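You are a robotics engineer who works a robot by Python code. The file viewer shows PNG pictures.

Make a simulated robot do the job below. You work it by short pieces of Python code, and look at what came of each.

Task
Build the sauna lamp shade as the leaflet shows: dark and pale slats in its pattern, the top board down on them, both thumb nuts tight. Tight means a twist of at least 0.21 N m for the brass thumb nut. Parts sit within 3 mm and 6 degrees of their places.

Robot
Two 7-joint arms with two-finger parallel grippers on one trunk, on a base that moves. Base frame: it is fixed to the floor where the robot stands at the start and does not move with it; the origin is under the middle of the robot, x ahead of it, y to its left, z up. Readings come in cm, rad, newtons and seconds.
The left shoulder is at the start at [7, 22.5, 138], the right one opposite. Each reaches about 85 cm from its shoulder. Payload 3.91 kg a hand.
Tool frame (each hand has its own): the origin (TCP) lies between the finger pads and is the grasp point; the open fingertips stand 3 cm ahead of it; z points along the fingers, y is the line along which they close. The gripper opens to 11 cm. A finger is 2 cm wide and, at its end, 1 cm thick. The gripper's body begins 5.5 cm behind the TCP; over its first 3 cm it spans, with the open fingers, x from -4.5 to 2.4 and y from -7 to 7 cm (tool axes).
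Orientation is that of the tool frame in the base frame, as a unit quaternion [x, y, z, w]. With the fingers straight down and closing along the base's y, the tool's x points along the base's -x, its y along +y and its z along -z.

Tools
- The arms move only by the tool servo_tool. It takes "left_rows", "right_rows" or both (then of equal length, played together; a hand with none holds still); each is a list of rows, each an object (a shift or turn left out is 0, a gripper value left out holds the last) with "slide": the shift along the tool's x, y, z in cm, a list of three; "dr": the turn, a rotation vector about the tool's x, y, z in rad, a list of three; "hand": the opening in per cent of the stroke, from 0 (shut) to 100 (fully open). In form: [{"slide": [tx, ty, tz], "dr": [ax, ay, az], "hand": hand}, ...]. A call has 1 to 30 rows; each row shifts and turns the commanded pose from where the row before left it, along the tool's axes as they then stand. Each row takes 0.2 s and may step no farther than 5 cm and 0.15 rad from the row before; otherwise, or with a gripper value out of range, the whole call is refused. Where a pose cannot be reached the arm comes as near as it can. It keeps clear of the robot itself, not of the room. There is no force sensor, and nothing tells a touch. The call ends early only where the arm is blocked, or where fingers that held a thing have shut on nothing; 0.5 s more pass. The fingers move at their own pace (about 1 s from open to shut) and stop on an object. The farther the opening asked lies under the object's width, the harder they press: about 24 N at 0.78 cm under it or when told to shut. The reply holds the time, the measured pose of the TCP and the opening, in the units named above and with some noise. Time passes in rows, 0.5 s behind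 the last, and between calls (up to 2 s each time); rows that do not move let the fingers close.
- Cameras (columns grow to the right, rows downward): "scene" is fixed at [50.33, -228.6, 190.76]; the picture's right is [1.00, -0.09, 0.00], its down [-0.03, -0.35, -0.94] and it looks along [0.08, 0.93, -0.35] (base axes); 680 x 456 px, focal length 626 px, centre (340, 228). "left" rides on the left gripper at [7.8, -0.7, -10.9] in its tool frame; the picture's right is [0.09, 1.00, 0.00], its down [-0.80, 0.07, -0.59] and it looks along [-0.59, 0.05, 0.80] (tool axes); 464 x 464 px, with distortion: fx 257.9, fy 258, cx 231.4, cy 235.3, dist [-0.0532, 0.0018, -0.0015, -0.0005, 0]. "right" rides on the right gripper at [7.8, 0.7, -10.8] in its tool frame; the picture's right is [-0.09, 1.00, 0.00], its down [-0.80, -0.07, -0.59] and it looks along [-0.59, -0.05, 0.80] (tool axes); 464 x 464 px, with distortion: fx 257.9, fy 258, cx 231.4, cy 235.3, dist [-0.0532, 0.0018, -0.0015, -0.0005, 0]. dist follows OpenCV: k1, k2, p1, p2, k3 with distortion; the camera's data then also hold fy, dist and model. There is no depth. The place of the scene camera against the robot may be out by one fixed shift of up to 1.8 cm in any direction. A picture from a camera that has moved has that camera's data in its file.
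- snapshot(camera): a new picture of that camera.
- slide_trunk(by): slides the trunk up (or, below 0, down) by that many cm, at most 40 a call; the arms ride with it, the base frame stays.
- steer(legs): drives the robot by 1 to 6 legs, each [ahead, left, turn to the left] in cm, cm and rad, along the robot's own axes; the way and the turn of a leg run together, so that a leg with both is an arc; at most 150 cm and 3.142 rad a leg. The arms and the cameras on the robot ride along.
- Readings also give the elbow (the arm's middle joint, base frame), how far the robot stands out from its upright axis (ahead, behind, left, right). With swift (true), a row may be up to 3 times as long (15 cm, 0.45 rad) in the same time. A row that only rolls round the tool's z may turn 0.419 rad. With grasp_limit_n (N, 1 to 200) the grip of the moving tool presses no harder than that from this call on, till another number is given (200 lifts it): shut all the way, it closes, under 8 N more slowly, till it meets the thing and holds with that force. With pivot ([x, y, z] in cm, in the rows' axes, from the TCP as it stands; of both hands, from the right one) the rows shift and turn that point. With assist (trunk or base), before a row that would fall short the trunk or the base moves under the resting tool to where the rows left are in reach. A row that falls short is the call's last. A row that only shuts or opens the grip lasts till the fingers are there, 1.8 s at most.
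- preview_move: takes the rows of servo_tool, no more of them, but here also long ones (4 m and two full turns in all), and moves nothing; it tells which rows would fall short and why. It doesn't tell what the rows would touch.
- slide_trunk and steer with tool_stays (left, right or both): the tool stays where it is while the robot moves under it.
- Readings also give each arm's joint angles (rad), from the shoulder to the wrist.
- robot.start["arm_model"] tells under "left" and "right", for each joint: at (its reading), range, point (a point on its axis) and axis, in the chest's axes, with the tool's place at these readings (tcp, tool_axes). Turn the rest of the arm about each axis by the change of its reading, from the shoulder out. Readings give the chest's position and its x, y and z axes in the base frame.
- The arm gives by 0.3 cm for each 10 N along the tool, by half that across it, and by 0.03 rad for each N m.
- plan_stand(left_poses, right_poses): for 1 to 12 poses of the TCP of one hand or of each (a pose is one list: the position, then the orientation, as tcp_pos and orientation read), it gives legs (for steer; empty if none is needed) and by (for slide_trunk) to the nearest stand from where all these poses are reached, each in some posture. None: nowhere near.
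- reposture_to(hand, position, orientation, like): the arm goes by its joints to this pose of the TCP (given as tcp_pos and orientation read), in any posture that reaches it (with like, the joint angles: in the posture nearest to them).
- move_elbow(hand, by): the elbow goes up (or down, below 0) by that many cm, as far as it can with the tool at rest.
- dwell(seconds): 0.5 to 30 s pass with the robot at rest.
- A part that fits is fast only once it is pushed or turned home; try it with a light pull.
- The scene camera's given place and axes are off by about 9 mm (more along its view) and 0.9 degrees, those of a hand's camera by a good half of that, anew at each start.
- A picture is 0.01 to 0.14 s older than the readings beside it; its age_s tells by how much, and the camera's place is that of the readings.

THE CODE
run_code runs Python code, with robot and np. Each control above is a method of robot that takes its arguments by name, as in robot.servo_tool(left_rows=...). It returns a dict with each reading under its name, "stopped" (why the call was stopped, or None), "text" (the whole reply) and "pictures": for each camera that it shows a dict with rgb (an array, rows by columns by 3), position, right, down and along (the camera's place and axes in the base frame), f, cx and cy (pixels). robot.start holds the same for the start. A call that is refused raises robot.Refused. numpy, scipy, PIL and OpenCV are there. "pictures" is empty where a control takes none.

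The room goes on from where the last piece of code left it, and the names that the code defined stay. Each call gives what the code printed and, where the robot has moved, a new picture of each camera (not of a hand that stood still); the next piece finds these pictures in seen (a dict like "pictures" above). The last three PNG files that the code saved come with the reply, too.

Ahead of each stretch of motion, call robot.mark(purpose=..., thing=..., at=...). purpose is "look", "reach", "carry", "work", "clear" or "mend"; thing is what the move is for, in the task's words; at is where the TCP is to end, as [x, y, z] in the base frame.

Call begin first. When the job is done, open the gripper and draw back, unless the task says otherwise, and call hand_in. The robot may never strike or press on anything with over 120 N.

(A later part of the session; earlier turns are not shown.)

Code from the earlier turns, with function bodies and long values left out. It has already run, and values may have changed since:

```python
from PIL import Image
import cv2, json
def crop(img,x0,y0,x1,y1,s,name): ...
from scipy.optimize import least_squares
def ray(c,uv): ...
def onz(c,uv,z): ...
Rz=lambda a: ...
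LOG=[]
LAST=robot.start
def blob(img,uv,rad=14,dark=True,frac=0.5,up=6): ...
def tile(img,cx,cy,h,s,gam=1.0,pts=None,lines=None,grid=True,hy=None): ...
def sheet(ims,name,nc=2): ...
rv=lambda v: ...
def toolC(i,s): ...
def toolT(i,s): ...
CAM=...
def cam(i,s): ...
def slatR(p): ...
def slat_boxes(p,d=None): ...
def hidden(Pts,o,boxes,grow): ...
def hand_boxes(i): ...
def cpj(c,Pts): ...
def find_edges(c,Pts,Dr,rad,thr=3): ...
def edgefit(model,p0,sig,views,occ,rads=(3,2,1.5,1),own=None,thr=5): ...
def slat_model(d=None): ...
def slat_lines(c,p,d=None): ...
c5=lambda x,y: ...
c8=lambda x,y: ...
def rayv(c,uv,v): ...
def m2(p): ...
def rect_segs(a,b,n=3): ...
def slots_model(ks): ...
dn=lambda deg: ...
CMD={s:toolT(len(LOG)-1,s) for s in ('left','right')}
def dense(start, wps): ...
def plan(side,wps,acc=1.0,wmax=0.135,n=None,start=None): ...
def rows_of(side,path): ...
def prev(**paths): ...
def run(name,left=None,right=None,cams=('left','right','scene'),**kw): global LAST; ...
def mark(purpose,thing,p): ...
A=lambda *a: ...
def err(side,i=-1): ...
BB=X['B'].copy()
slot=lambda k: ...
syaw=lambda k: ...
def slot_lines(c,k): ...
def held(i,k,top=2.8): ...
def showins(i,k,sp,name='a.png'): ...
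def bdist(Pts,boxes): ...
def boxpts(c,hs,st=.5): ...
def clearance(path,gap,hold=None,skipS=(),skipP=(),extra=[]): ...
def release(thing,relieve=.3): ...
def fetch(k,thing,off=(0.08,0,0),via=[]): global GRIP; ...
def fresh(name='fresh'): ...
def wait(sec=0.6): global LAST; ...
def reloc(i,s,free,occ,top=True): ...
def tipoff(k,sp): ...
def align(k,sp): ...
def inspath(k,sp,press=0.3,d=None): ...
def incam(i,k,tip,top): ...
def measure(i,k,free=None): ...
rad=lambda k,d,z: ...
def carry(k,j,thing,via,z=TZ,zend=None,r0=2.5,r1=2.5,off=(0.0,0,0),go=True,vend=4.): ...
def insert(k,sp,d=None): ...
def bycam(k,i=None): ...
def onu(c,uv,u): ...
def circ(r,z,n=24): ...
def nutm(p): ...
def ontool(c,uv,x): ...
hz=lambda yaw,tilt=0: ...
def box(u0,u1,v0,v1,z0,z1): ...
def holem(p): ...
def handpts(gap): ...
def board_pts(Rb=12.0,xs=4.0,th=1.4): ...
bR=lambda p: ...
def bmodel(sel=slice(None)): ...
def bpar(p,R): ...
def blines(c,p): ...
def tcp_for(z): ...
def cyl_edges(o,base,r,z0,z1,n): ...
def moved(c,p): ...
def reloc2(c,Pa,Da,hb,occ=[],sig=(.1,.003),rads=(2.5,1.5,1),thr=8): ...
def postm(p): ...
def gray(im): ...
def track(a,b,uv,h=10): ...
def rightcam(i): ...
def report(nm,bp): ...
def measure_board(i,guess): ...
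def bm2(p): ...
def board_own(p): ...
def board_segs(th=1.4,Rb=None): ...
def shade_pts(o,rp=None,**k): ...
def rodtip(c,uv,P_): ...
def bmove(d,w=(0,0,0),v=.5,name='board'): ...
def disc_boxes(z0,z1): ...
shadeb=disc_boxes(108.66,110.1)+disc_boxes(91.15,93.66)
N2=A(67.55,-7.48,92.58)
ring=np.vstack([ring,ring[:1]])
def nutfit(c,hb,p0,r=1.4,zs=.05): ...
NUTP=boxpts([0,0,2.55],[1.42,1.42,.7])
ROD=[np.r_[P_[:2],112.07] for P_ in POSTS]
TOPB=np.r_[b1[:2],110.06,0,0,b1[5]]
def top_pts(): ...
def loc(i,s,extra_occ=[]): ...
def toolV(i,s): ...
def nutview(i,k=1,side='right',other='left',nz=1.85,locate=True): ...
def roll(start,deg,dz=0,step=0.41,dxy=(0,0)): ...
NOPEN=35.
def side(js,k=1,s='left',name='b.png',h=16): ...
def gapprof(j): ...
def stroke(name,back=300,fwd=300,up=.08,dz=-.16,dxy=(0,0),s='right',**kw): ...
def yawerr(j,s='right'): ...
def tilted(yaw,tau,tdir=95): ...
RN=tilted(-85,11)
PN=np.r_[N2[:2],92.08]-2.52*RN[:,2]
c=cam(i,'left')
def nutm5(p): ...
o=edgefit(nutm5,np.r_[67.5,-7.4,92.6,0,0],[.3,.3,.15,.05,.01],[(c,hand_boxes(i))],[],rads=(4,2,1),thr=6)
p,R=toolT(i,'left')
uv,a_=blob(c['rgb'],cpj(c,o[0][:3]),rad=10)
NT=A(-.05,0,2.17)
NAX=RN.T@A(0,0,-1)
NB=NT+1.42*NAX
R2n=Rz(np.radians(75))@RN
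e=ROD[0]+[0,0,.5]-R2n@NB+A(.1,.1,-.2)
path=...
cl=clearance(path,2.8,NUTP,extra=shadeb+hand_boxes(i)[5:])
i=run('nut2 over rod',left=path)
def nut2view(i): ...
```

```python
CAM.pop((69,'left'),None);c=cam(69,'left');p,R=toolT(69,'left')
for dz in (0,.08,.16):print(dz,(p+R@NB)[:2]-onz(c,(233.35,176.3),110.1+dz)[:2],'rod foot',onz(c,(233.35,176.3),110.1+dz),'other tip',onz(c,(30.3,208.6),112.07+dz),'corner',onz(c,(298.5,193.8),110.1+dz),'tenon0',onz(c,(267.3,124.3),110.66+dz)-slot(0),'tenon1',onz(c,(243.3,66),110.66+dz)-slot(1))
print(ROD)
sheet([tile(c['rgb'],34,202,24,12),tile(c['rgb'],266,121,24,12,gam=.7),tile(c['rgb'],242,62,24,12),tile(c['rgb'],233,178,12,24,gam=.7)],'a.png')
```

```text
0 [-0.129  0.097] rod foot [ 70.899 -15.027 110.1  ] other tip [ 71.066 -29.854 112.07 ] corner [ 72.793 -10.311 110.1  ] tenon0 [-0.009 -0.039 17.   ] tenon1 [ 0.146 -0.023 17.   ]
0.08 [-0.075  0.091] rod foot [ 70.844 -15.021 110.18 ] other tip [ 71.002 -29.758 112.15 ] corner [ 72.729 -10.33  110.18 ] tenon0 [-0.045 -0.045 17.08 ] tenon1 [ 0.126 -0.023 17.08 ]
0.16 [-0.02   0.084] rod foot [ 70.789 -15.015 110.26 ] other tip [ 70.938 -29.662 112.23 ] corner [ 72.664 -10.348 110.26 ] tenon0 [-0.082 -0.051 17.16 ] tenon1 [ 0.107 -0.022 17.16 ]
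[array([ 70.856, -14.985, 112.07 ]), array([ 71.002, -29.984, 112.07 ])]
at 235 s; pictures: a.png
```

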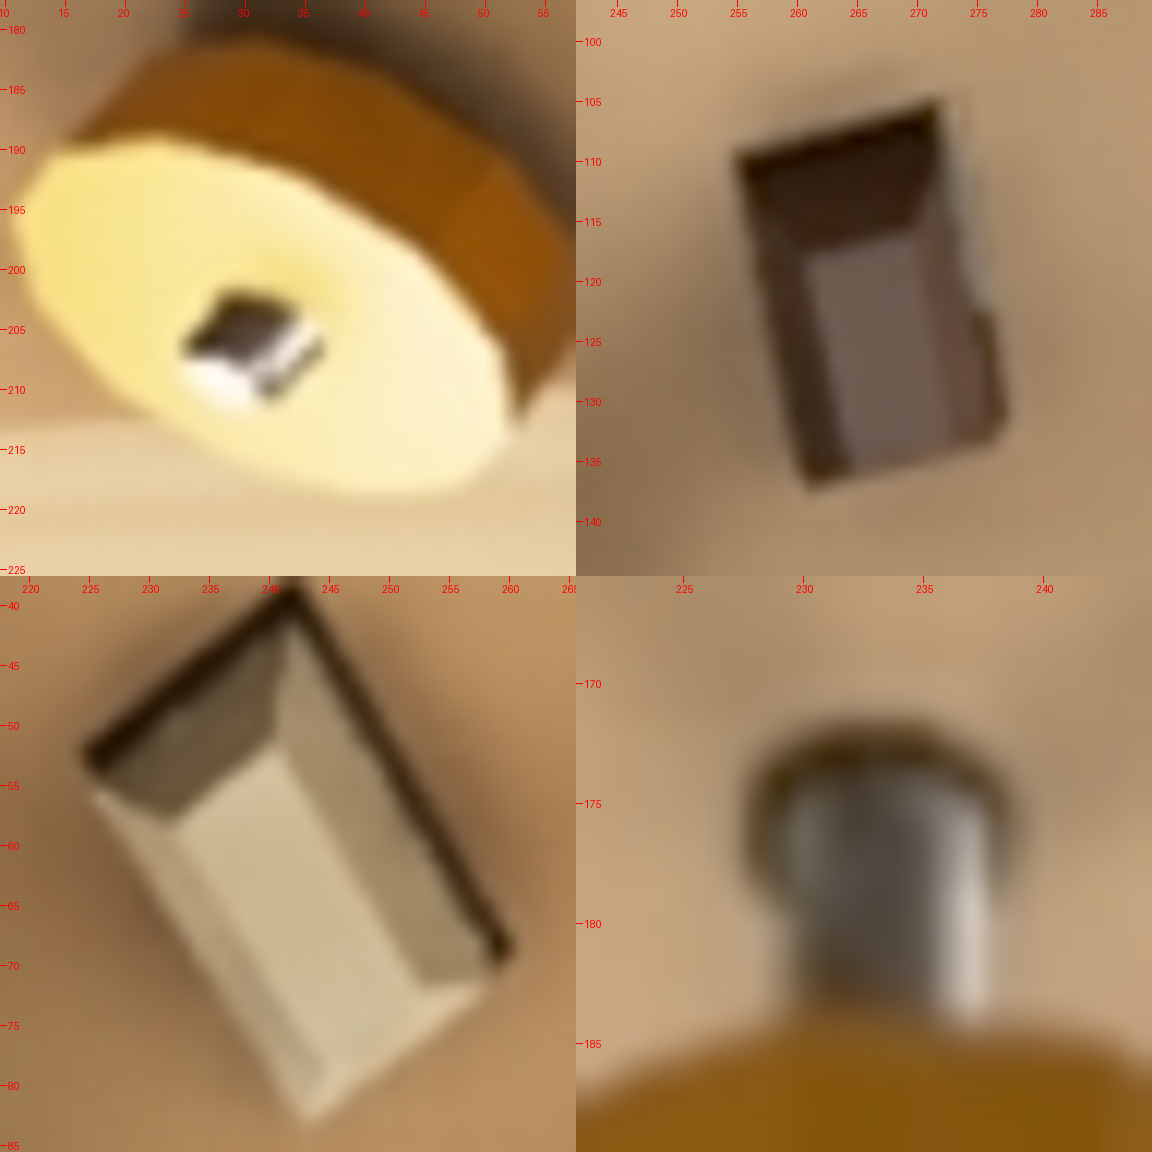

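```python
p,R=CMD['left'];d=A(.11,-.07,0)
i=run('nut2 on rod',left=plan('left',[dict(p=p+d-[0,0,.25],v=.3),dict(p=p+d-[0,0,1.15],v=.4)],acc=.3))
c=cam(i,'left');p,R=toolT(i,'left');print(p+R@NB-ROD[0],blob(c['rgb'],(233.5,213.3),rad=10),toolC(i,'left')[0]-toolC(i-1,'left')[0])
sheet([tile(LOG[j]['pics']['left']['rgb'],234,200,40,8) for j in (i-1,i)],'a.png')
```

```text
70 nut2 on rod t 236.3 
   left [ 70.56 -14.83 115.13] err [-0.05  0.04  0.37] [-0.002 -0.004 -0.002] gap 2.75 [ 1.87  0.26 -1.92  1.4  -1.25  0.16  2.64] chest z 138.13
[ 0.172  0.064 -0.478] (array([233.644, 213.302]), np.float64(56.75)) [ 0.14   0.097 -0.926]
at 236 s; pictures: scene, left, a.png
```

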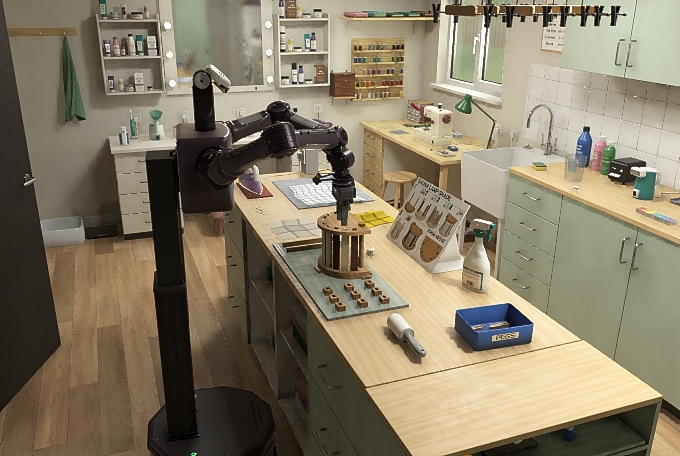

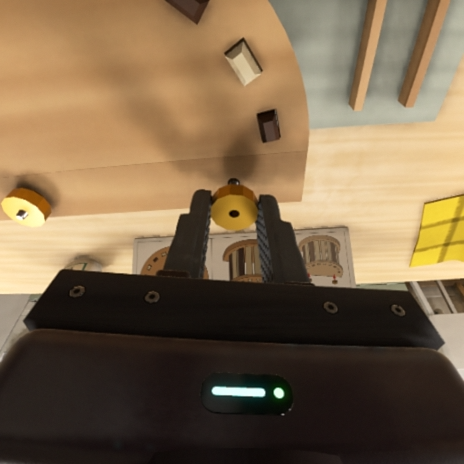

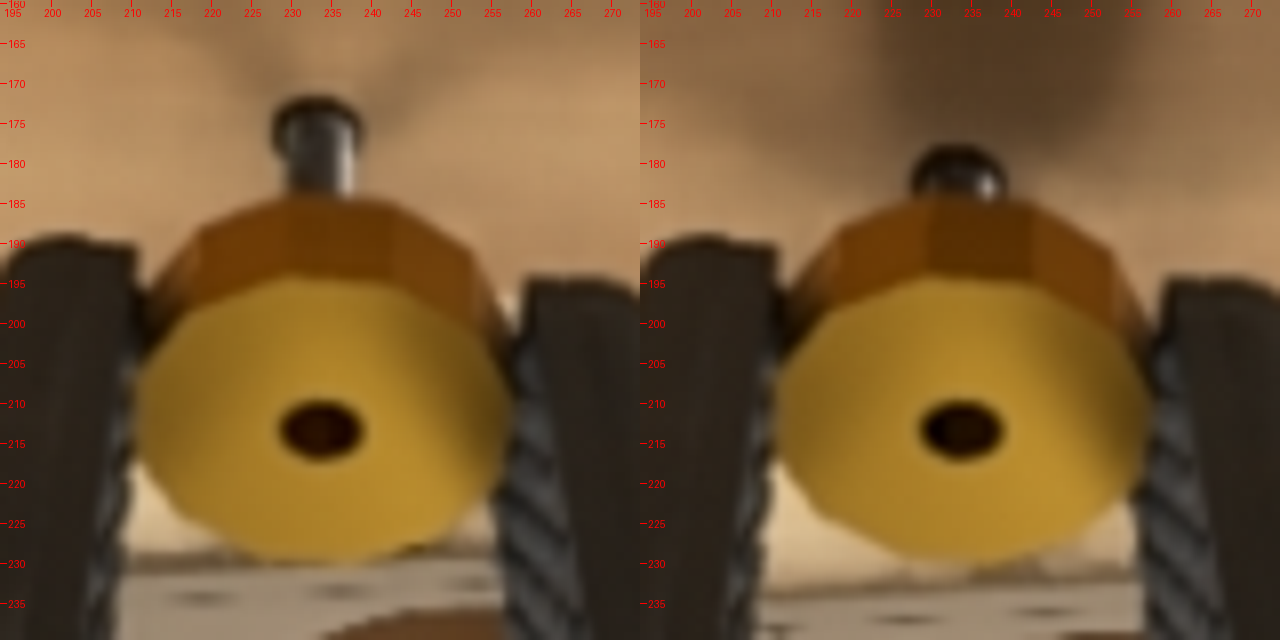

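```python
p,R=CMD['left'];path=plan('left',[dict(p=p+[-.04,-.04,-.95],v=.6)],acc=.5);p=path[-1][0];path.append((p,R,NOPEN))
path+=plan('left',[dict(p=A(70.93,-15.04,113.66),R=dn(-10))],start=(p,R,NOPEN))
assert prev(left=path);i=run('nut2 upright',left=path)
c=cam(i,'left');p,R=toolT(i,'left');o=edgefit(nutm,np.r_[ROD[0][:2],111.98,1.411],[.3,.3,.3,.002],[(c,hand_boxes(i))],[],rads=(4,2,1));print(o,R.T@(o[0][:3]-p),o[0][:3]-p);print(nutfit(c,hand_boxes(i),o[0][:3]))
tile(c['rgb'],234,205,50,9,lines=[cpj(c,o[0][:3]+ring)]).save('a.png')
```

```text
preview {'left': 9} every row is in reach
71 nut2 upright t 238.9 
   left [ 70.77 -15.06 114.  ] err [-0.16 -0.02  0.34] [-0.002 -0.008  0.004] gap 3.83 [ 1.86  0.13 -2.01  1.14 -1.31  0.41  2.52] chest z 138.16
(array([ 70.868, -14.92 , 111.97 ,   1.411]), array([0.032, 0.008, 0.052, 0.002]), [24], 0.1) [-0.052  0.154  2.03 ] [ 0.094  0.14  -2.03 ]
{8: np.float64(0.005), 10: np.float64(0.005), 12: np.float64(0.015), 14: np.float64(0.002), 16: np.float64(0.001), 18: np.float64(0.004), 20: np.float64(0.004)} r 1.412 vertex at 5.4
(array([ 70.867, -14.92 , 111.972]), np.float64(5.372223688735168))
at 239 s; pictures: scene, left, a.png
```

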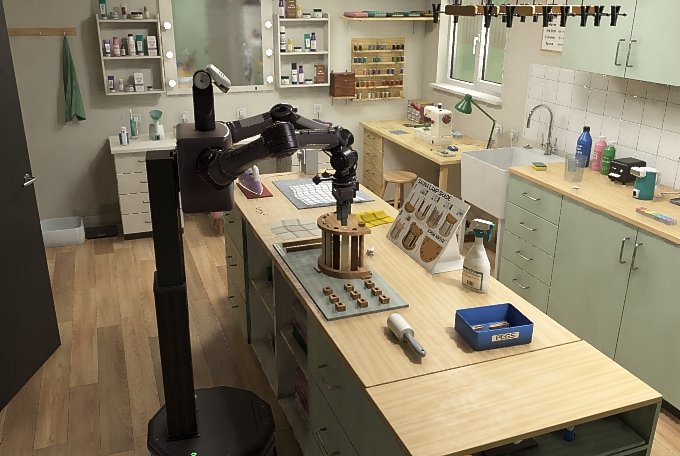

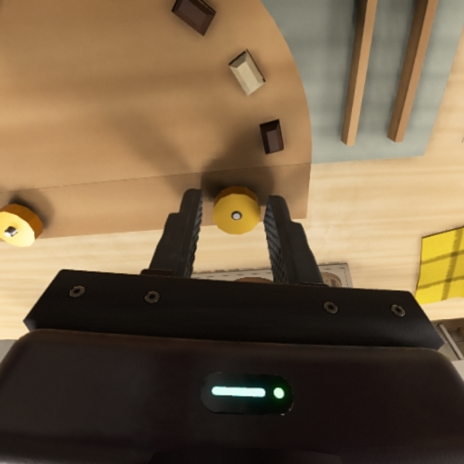

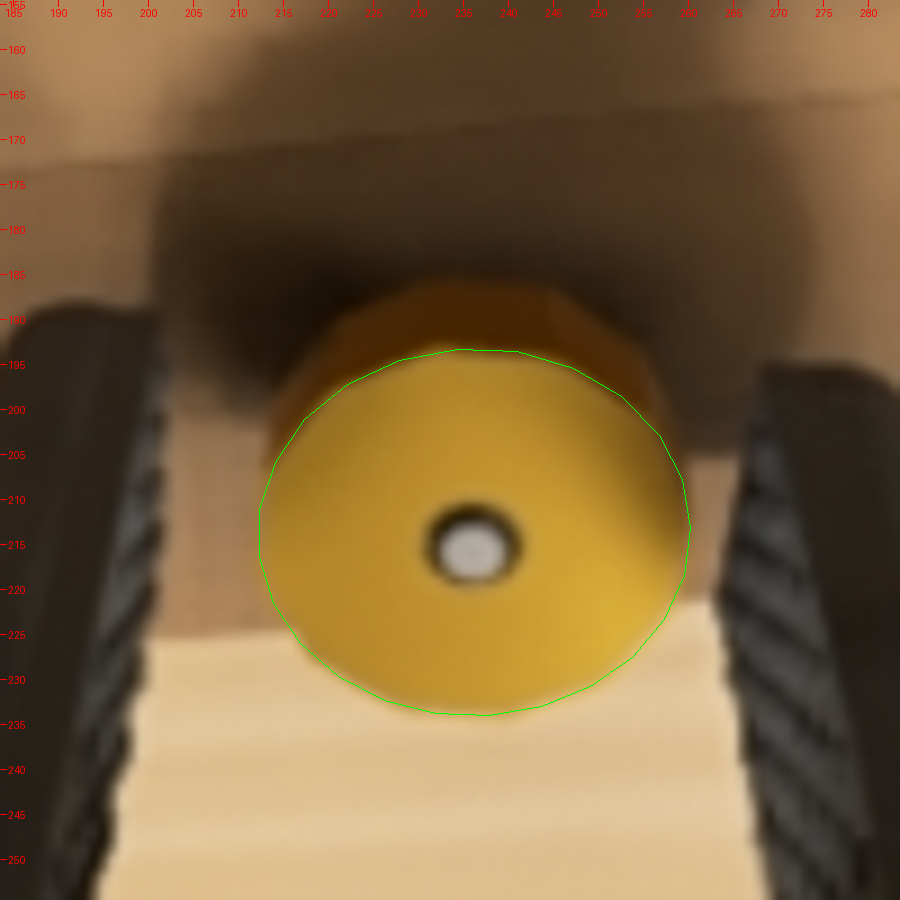

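```python
p,R=CMD['left'];p=p+[.06,.1,-.13];path=[(p,R,NOPEN),(p,R,0.)]+roll((p,R,0.),300,-.2)
assert prev(left=path)
mark('work','thumb nut',np.r_[ROD[0][:2],113.5]);i=run('L turn 1',left=path,grasp_limit_n=18);print(yawerr(i,'left'))
sheet([tile(LOG[j]['pics']['left']['rgb'],234,212,34,7) for j in (71,i)],'a.png',3)
```

```text
preview {'left': 16} every row is in reach
72 L turn 1 t 243.1 
   left [ 70.87 -14.97 113.7 ] err [-0.12 -0.03  0.37] [-0.002 -0.001  0.001] gap 2.77 [ 2.01  0.05 -2.31  1.23 -1.02  0.64 -2.53] chest z 138.03
[0.0008, 0.0001, -0.0001, 2.77, -2.534]
at 243 s; pictures: scene, left, a.png
```

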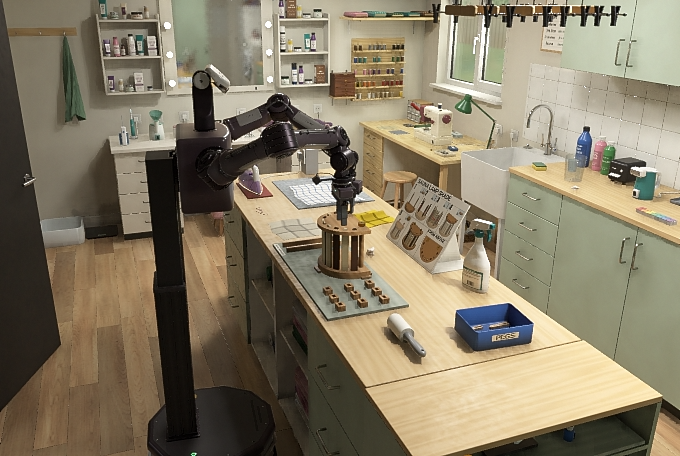

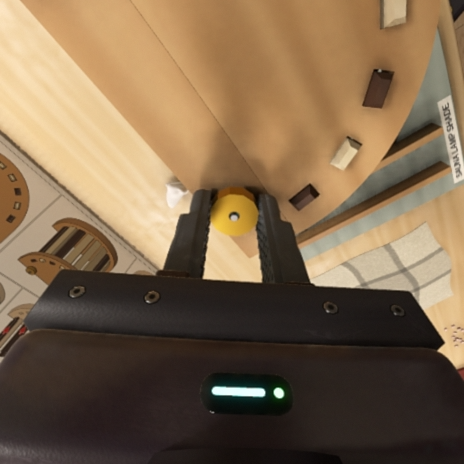

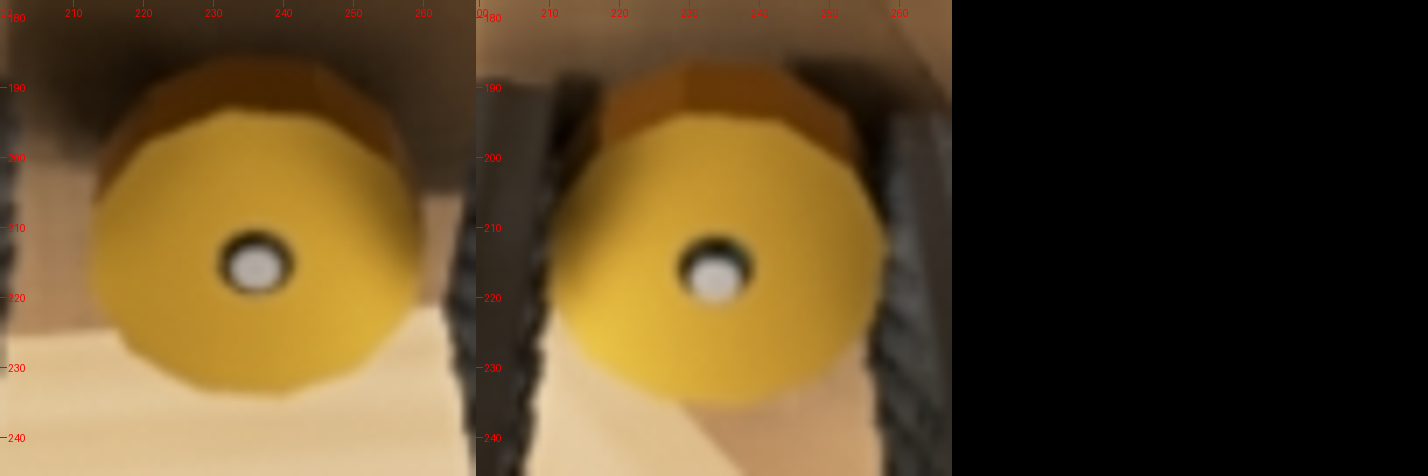

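```python
js=[]
for k,up in ((2,.1),(3,.04),(4,.04)):
    i=stroke(f'L turn {k}',up=up,dz=-.12,s='left');js.append(i);y=yawerr(i,'left');print(y)
    if LAST['stopped'] or y[3]>2.795 or np.mean(y[:3])>.008:break
sheet([tile(LOG[j]['pics']['left']['rgb'],234,212,34,7) for j in js],'a.png',3)
```

```text
preview {'left': 30} every row is in reach
73 L turn 2 t 250.9 
   left [ 70.84 -14.98 113.61] err [-0.15 -0.04  0.3 ] [-0.002 -0.001 -0.001] gap 2.77 [ 2.02  0.04 -2.33  1.24 -0.99  0.65 -2.52] chest z 138.18
[-0.0009, -0.0004, -0.0034, 2.77, -2.517]
preview {'left': 30} every row is in reach
74 L turn 3 t 258.9 
   left [ 71.   -14.9  113.46] err [0.01 0.04 0.23] [-0.003  0.001 -0.002] gap 2.77 [ 2.02  0.04 -2.34  1.24 -0.98  0.65 -2.51] chest z 138.12
[-0.0019, -0.0042, -0.0031, 2.77, -2.51]
preview {'left': 30} every row is in reach
75 L turn 4 t 266.7 
   left [ 70.93 -14.91 113.41] err [-0.06  0.03  0.26] [-0.004 -0.001  0.001] gap 2.77 [ 2.    0.05 -2.3   1.23 -1.02  0.63 -2.54] chest z 138.12
[0.0008, -0.0006, -0.0008, 2.77, -2.538]
at 267 s; pictures: scene, left, a.png
```

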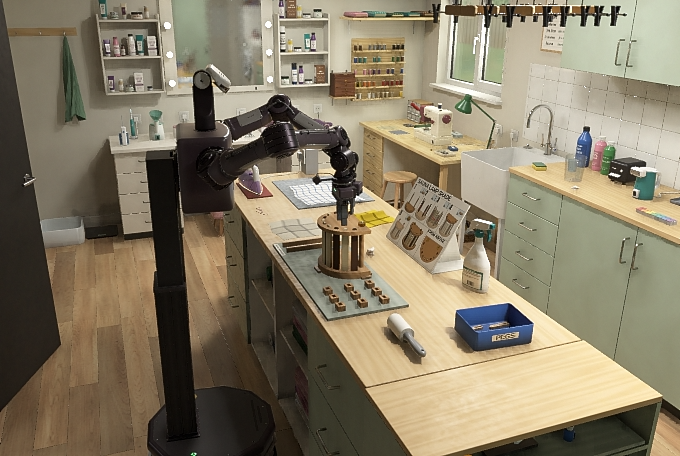

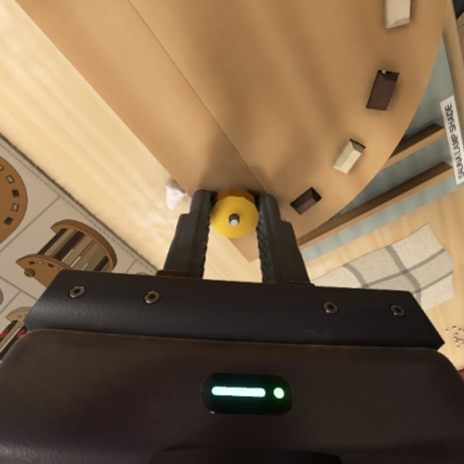

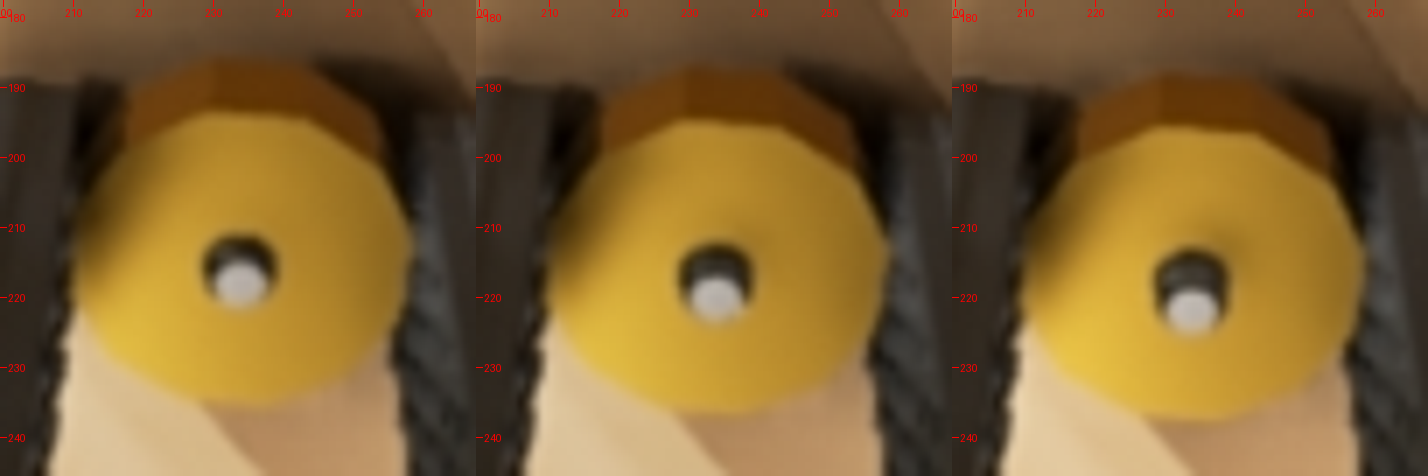

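```python
i=stroke('L turn 5',up=.14,dz=-.1,s='left')
for j in range(72,i+1):print(j,yawerr(j,'left'))
sheet([tile(LOG[j]['pics']['left']['rgb'],234,212,34,7) for j in (74,75,i)],'a.png',3)
```

```text
preview {'left': 30} every row is in reach
76 L turn 5 t 274.5 
   left [ 70.82 -15.05 113.28] err [-0.17 -0.11  0.09] [-0.002 -0.001  0.005] gap 2.83 [ 2.    0.05 -2.3   1.23 -1.02  0.62 -2.53] chest z 138.15
72 [0.0008, 0.0001, -0.0001, 2.77, -2.534]
73 [-0.0009, -0.0004, -0.0034, 2.77, -2.517]
74 [-0.0019, -0.0042, -0.0031, 2.77, -2.51]
75 [0.0008, -0.0006, -0.0008, 2.77, -2.538]
76 [0.0053, 0.0054, 0.0077, 2.83, -2.532]
at 274 s; pictures: scene, a.png
```

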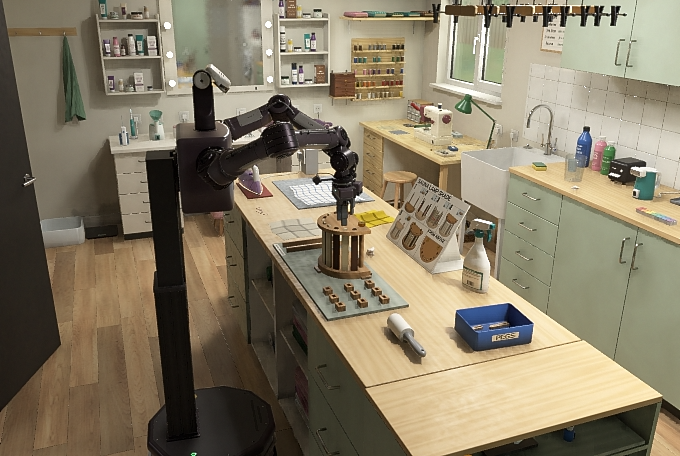

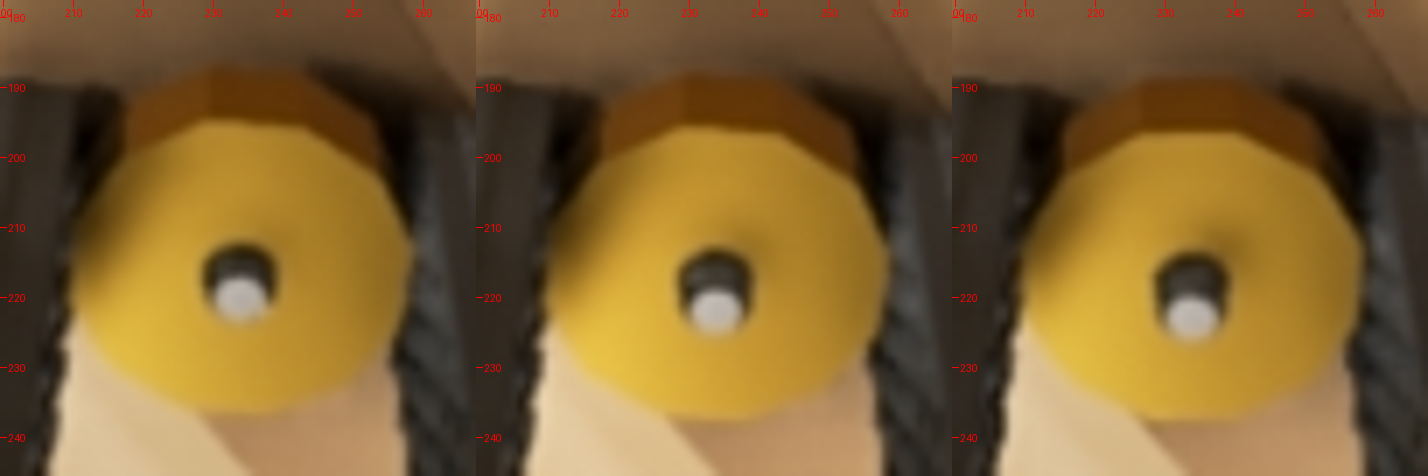

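```python
def phase(j,s,k):
    CAM.pop((j,s),None);c=cam(j,s);return nutfit(c,hand_boxes(j),np.r_[ROD[k][:2],111.55],zs=.2)
path=roll((*CMD['left'],0.),20,0,step=.15);assert prev(left=path)
i=run('L snug',left=path);print(yawerr(i,'left'))
for j in (75,76,i):print(j,phase(j,'left',0))
for j in (63,64,65):print(j,phase(j,'right',1))
sheet([tile(LOG[j]['pics']['left']['rgb'],234,212,34,7) for j in (75,76,i)],'a.png',3)
```

```text
preview {'left': 4} every row is in reach
77 L snug t 275.5 
   left [ 70.84 -15.01 113.3 ] err [-0.15 -0.07  0.11] [ 0.    -0.002  0.002] gap 2.78 [ 2.04  0.03 -2.37  1.26 -0.93  0.67 -2.82] chest z 138.21
[0.0016, 0.0017, 0.0032, 2.78, -2.82]
{8: np.float64(0.002), 10: np.float64(0.006), 12: np.float64(0.018), 14: np.float64(0.006), 16: np.float64(0.007), 18: np.float64(0.006), 20: np.float64(0.002)} r 1.417 vertex at 3.9
75 (array([ 70.958, -14.877, 111.733]), np.float64(3.9105724506656974))
{8: np.float64(0.003), 10: np.float64(0.008), 12: np.float64(0.016), 14: np.float64(0.003), 16: np.float64(0.002), 18: np.float64(0.005), 20: np.float64(0.005)} r 1.414 vertex at 9.3
76 (array([ 70.865, -14.992, 111.583]), np.float64(9.283647054759477))
{8: np.float64(0.003), 10: np.float64(0.003), 12: np.float64(0.018), 14: np.float64(0.006), 16: np.float64(0.004), 18: np.float64(0.005), 20: np.float64(0.0)} r 1.417 vertex at 10.9
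77 (array([ 70.837, -15.031, 111.674]), np.float64(10.946899903207202))
{8: np.float64(0.005), 10: np.float64(0.005), 12: np.float64(0.013), 14: np.float64(0.003), 16: np.float64(0.008), 18: np.float64(0.003), 20: np.float64(0.002)} r 1.416 vertex at 9.5
63 (array([ 71.024, -30.016, 111.657]), np.float64(9.479988003938727))
{8: np.float64(0.006), 10: np.float64(0.007), 12: np.float64(0.016), 14: np.float64(0.002), 16: np.float64(0.001), 18: np.float64(0.004), 20: np.float64(0.007)} r 1.414 vertex at -11.7
64 (array([ 70.988, -30.085, 111.708]), np.float64(-11.682890043159569))
{8: np.float64(0.001), 10: np.float64(0.003), 12: np.float64(0.018), 14: np.float64(0.002), 16: np.float64(0.001), 18: np.float64(0.001), 20: np.float64(0.002)} r 1.412 vertex at -11.8
65 (array([ 71.031, -30.051, 111.636]), np.float64(-11.827458461512096))
at 276 s; pictures: scene, left, a.png
```

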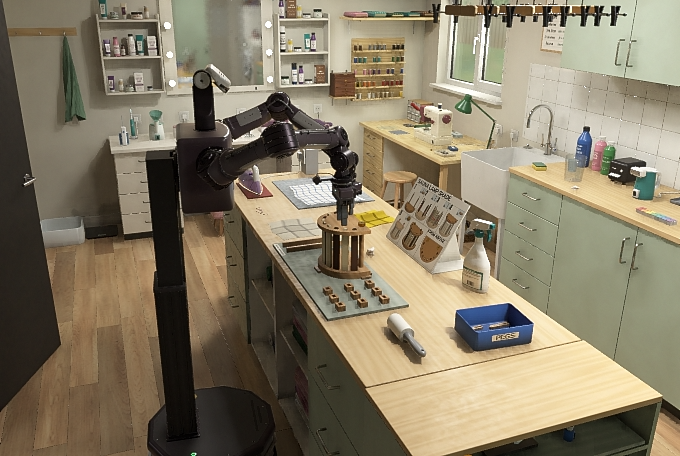

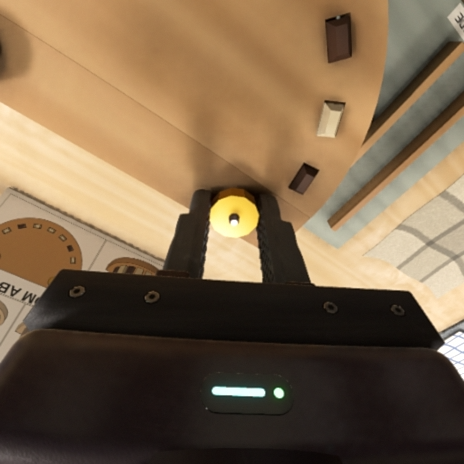

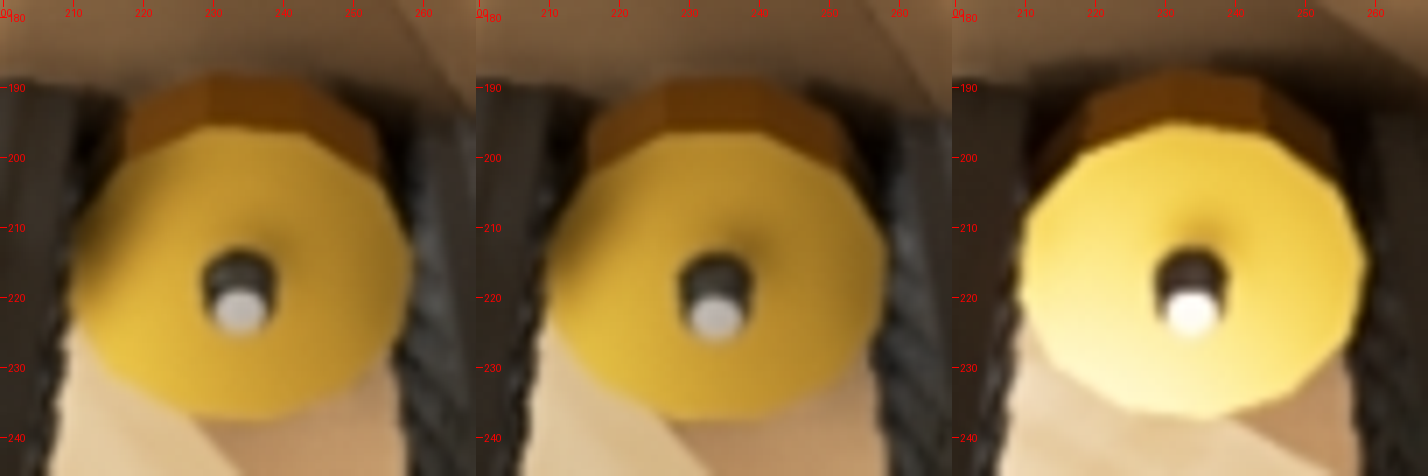

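```python
p,R=CMD['left'];path=[(p,R,0.)]+roll((p,R,0.),8,0,step=.07);assert prev(left=path)
i=run('L snug full',left=path,grasp_limit_n=200);print(yawerr(i,'left'));print(phase(i,'left',0))
eL=A(57,-8,123);mark('clear','thumb nut',eL);p,R=CMD['left'];i=run('L open',left=[(p,R,42.)]);print(yawerr(i,'left'));print(phase(i,'left',0))
def relrot(a,b,s):
    CAM.pop((a,s),None);c=cam(a,s);ga=gray(c['rgb']).astype(np.uint8);mask=np.zeros_like(ga);mask[14:245,14:450]=255;mask[160:,140:330]=0
    F=cv2.goodFeaturesToTrack(ga,120,.01,9,mask=mask,blockSize=7)[:,0].astype(int);Pw=[];q=[]
    for uv in F:
        t=onz(c,uv,110.3);loc_=t[:2]-BB[:2];dd=max(loc_[0]-4,(np.hypot(*loc_) if loc_[0]<0 else abs(loc_[1]))-12.2)
        if abs(dd)<1.0:continue
        if dd>0:t=onz(c,uv,91.8)
        if t[0]>97:
            o,d=ray(c,uv);n_=A(.92,0,-.39);t=o+d*((A(97.5,0,90.2)-o)@n_)/(d@n_)
        if t[0]<44.5:continue
        d,e=track(c['rgb'],LOG[b]['pics'][s]['rgb'],uv,7)
        if e<.3:Pw.append(t);q.append(uv+d)
    Pw=np.array(Pw);q=np.array(q)
    so=least_squares(lambda z:np.r_[((cpj(moved(c,z),Pw)-q)/.1).ravel(),z/np.r_[[.2]*3,.004,.004,.03]],np.zeros(6),loss='soft_l1')
    print(a,b,s,'n',len(q),'move',so.x.round(4).tolist(),'sd yaw',np.sqrt(np.linalg.inv(so.jac.T@so.jac)[5,5]).round(4),'res',np.median(np.abs(so.fun))*.1)
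relrot(64,65,'right');relrot(63,64,'right');relrot(62,64,'right');relrot(i-1,i,'left');relrot(75,76,'left');relrot(74,76,'left')
```

```text
preview {'left': 4} every row is in reach
78 L snug full t 276.6 
   left [ 71.02 -15.08 113.33] err [ 0.03 -0.14  0.14] [ 0.    -0.002  0.011] gap 2.76 [ 2.05  0.02 -2.4   1.26 -0.9   0.69 -2.93] chest z 138.2
[0.0108, 0.0118, 0.012, 2.76, -2.927]
{8: np.float64(0.001), 10: np.float64(0.005), 12: np.float64(0.018), 14: np.float64(0.007), 16: np.float64(0.005), 18: np.float64(0.004), 20: np.float64(0.001)} r 1.415 vertex at 10.8
(array([ 70.944, -15.128, 111.717]), np.float64(10.83699562391293))
79 L open t 277.8 
   left [ 70.98 -15.11 113.3 ] err [-0.01 -0.17  0.11] [ 0.002 -0.002  0.001] gap 4.66 [ 2.05  0.01 -2.41  1.26 -0.89  0.69 -2.94] chest z 138.21
[0.0007, -0.0006, -0.0007, 4.66, -2.936]
{8: np.float64(0.003), 10: np.float64(0.002), 12: np.float64(0.015), 14: np.float64(0.003), 16: np.float64(0.002), 18: np.float64(0.001), 20: np.float64(0.0)} r 1.414 vertex at 11.4
(array([ 70.954, -15.11 , 111.702]), np.float64(11.423031265060208))
64 65 right n 45 move [0.0534, 0.0428, -0.0614, -0.001, 0.0009, -0.0087] sd yaw 0.0003 res 0.05746548879920965
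63 64 right n 45 move [-0.165, -0.0887, 0.0427, 0.0027, 0.0035, 0.0093] sd yaw 0.0003 res 0.06731714372227758
62 64 right n 47 move [-0.24, -0.0585, -0.1409, 0.0004, 0.0034, 0.0113] sd yaw 0.0002 res 0.05527312176917221
78 79 left n 33 move [-0.0949, 0.0371, -0.0388, 0.0012, -0.0009, -0.0098] sd yaw 0.0005 res 0.16248448457003306
75 76 left n 54 move [0.0022, -0.1125, 0.0032, 0.0012, -0.0001, 0.0048] sd yaw 0.0002 res 0.1836474209058352
74 76 left n 55 move [-0.0175, -0.1351, -0.118, 0.0005, -0.0005, 0.007] sd yaw 0.0002 res 0.1909079526493116
at 278 s; pictures: scene, left
```

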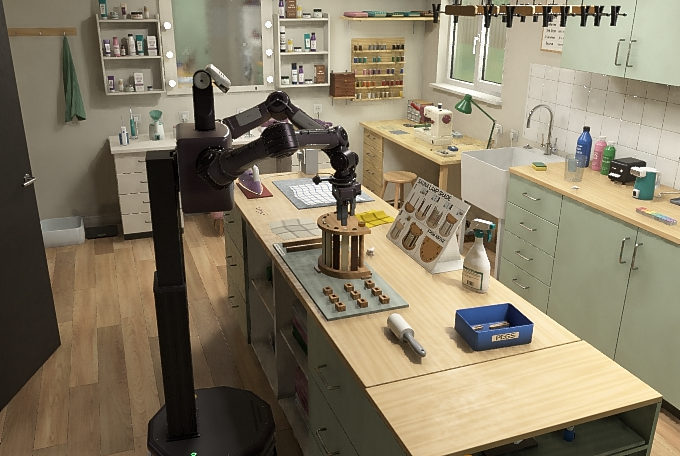

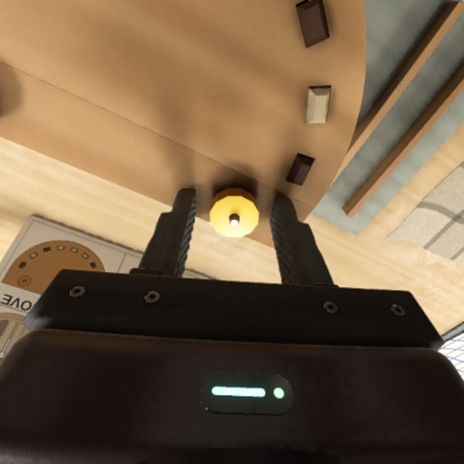

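```python
p,R=CMD['left'];eL=A(58,-3,122)
path=plan('left',[dict(p=p+[0,0,4.5],r=2,v=2.5),dict(p=eL,R=Rz(np.radians(15))@R)]);assert prev(left=path);i=run('left away',left=path)
crop(LOG[i]['pics']['scene']['rgb'],260,180,420,325,7,'a.png')
c=cam(i,'right');tile(c['rgb'],370,170,94,6,hy=110,gam=.75,lines=blines(c,TOPB)[:2]).save('b.png')
sheet([Image.fromarray(LOG[j]['pics']['scene']['rgb'].astype(np.uint8)).crop((210,150,560,370)).resize((1050,660),Image.LANCZOS) for j in (0,i)],'c.png',1)
```

```text
preview {'left': 10} every row is in reach
80 left away t 280.2 
   left [ 57.8   -2.99 122.08] err [-0.2   0.01  0.08] [-0.001 -0.004  0.001] gap 4.66 [ 2.46  0.56 -2.31  2.02 -1.08  0.56 -2.63] chest z 138.06
at 280 s; pictures: scene, left, a.png, b.png, c.png
```

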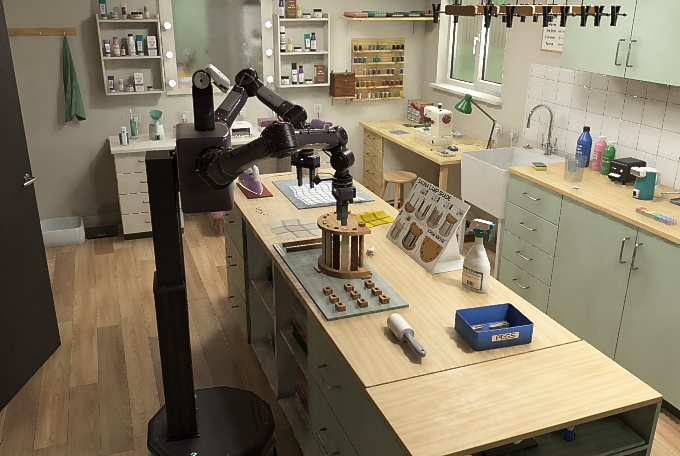

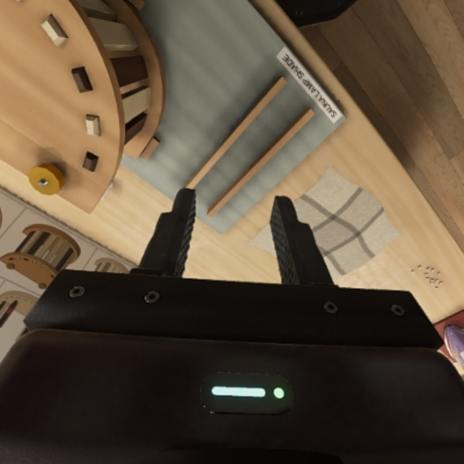

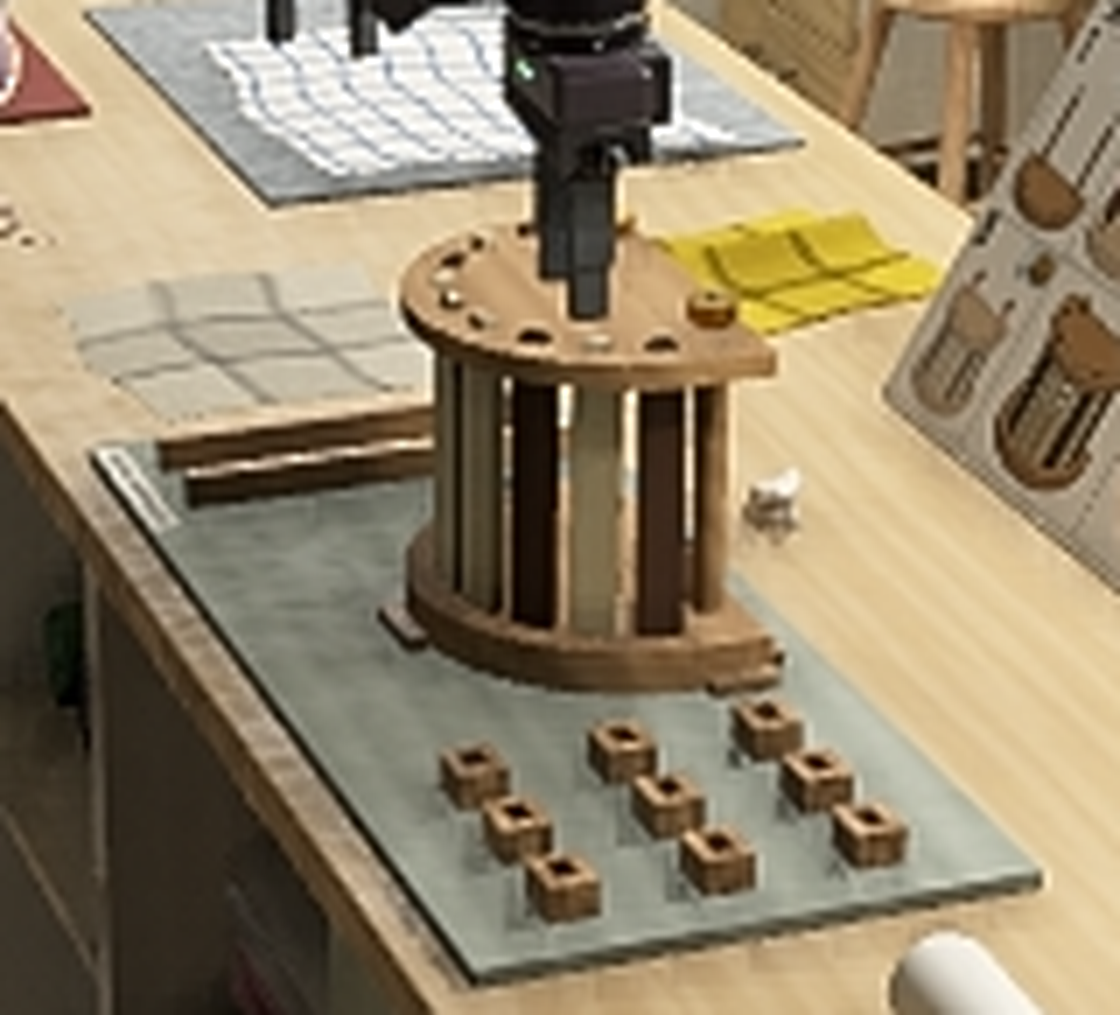

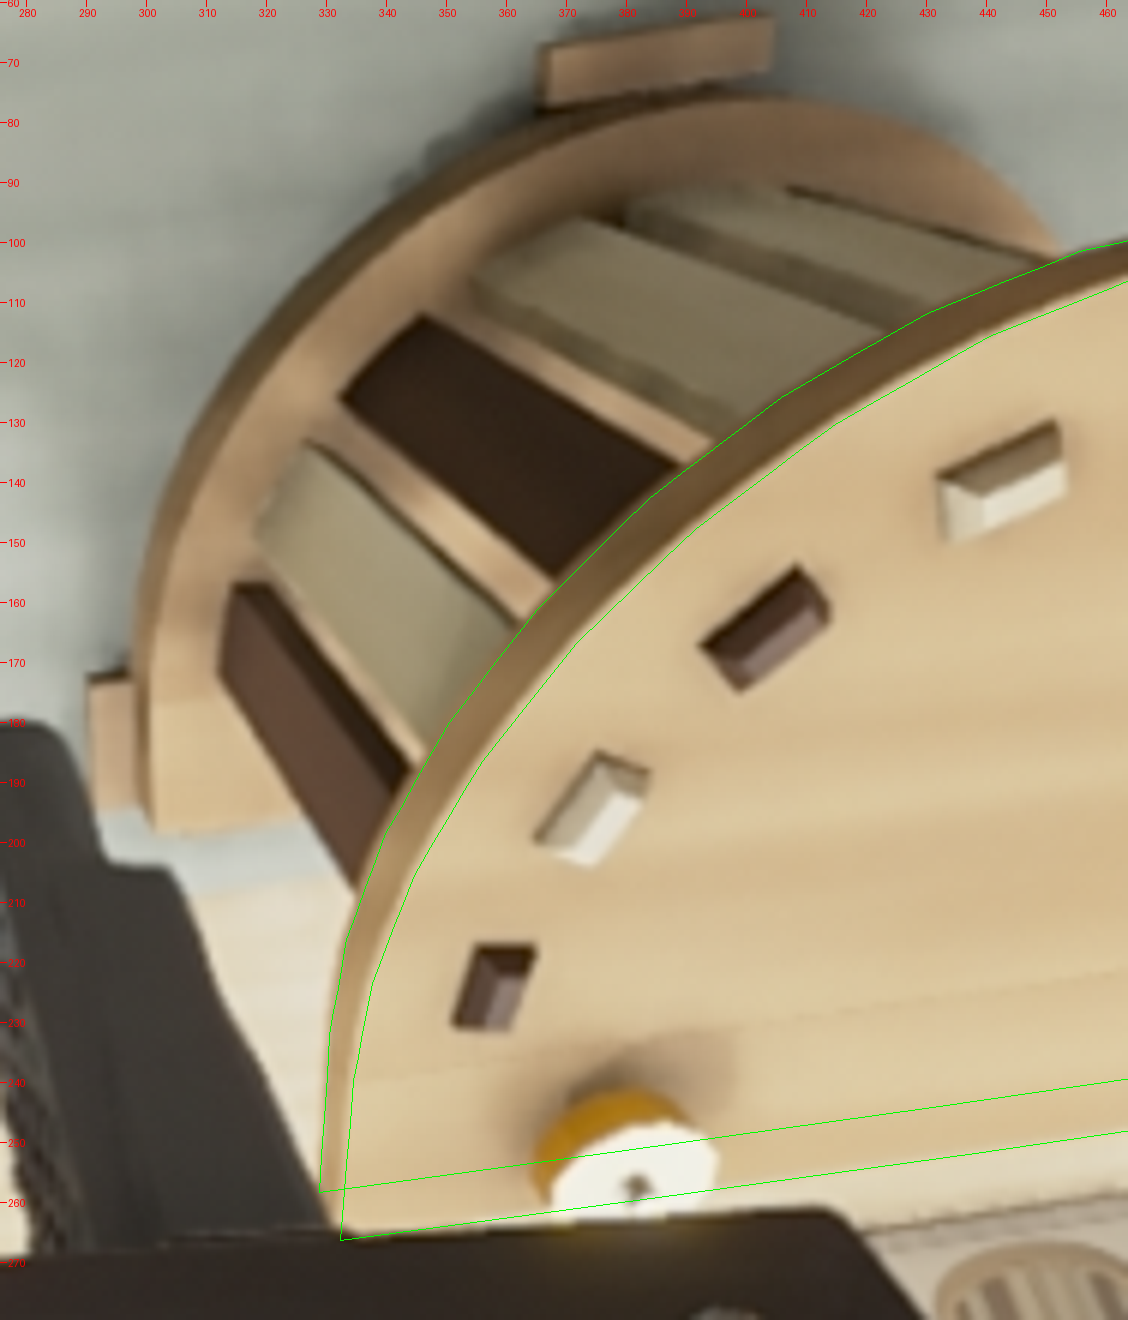

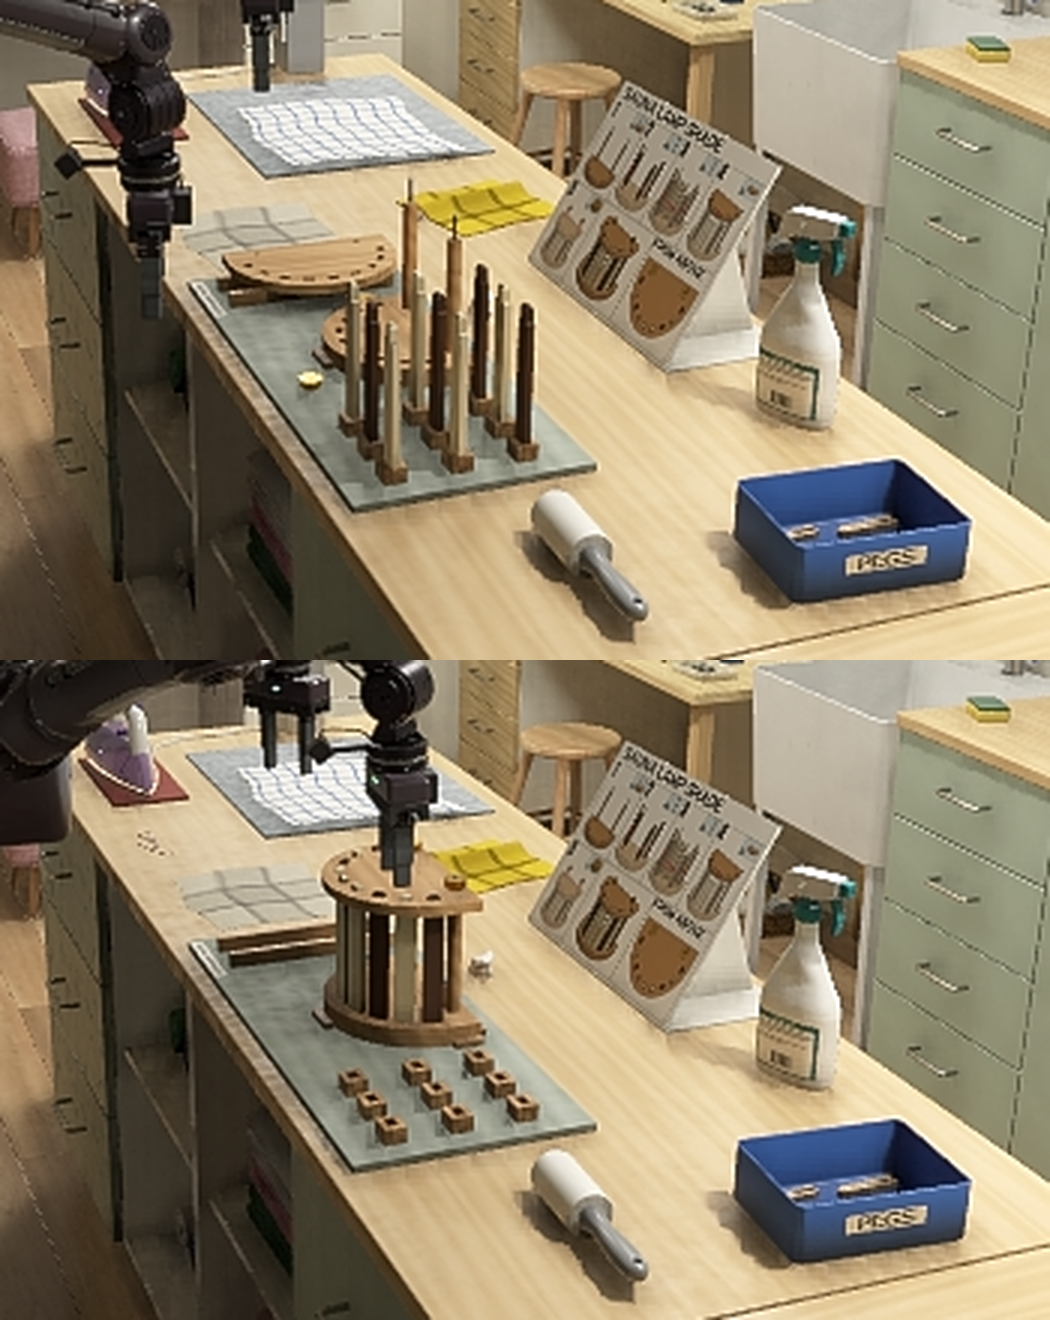

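Request:
hand_in()

```text
Handed in.
```

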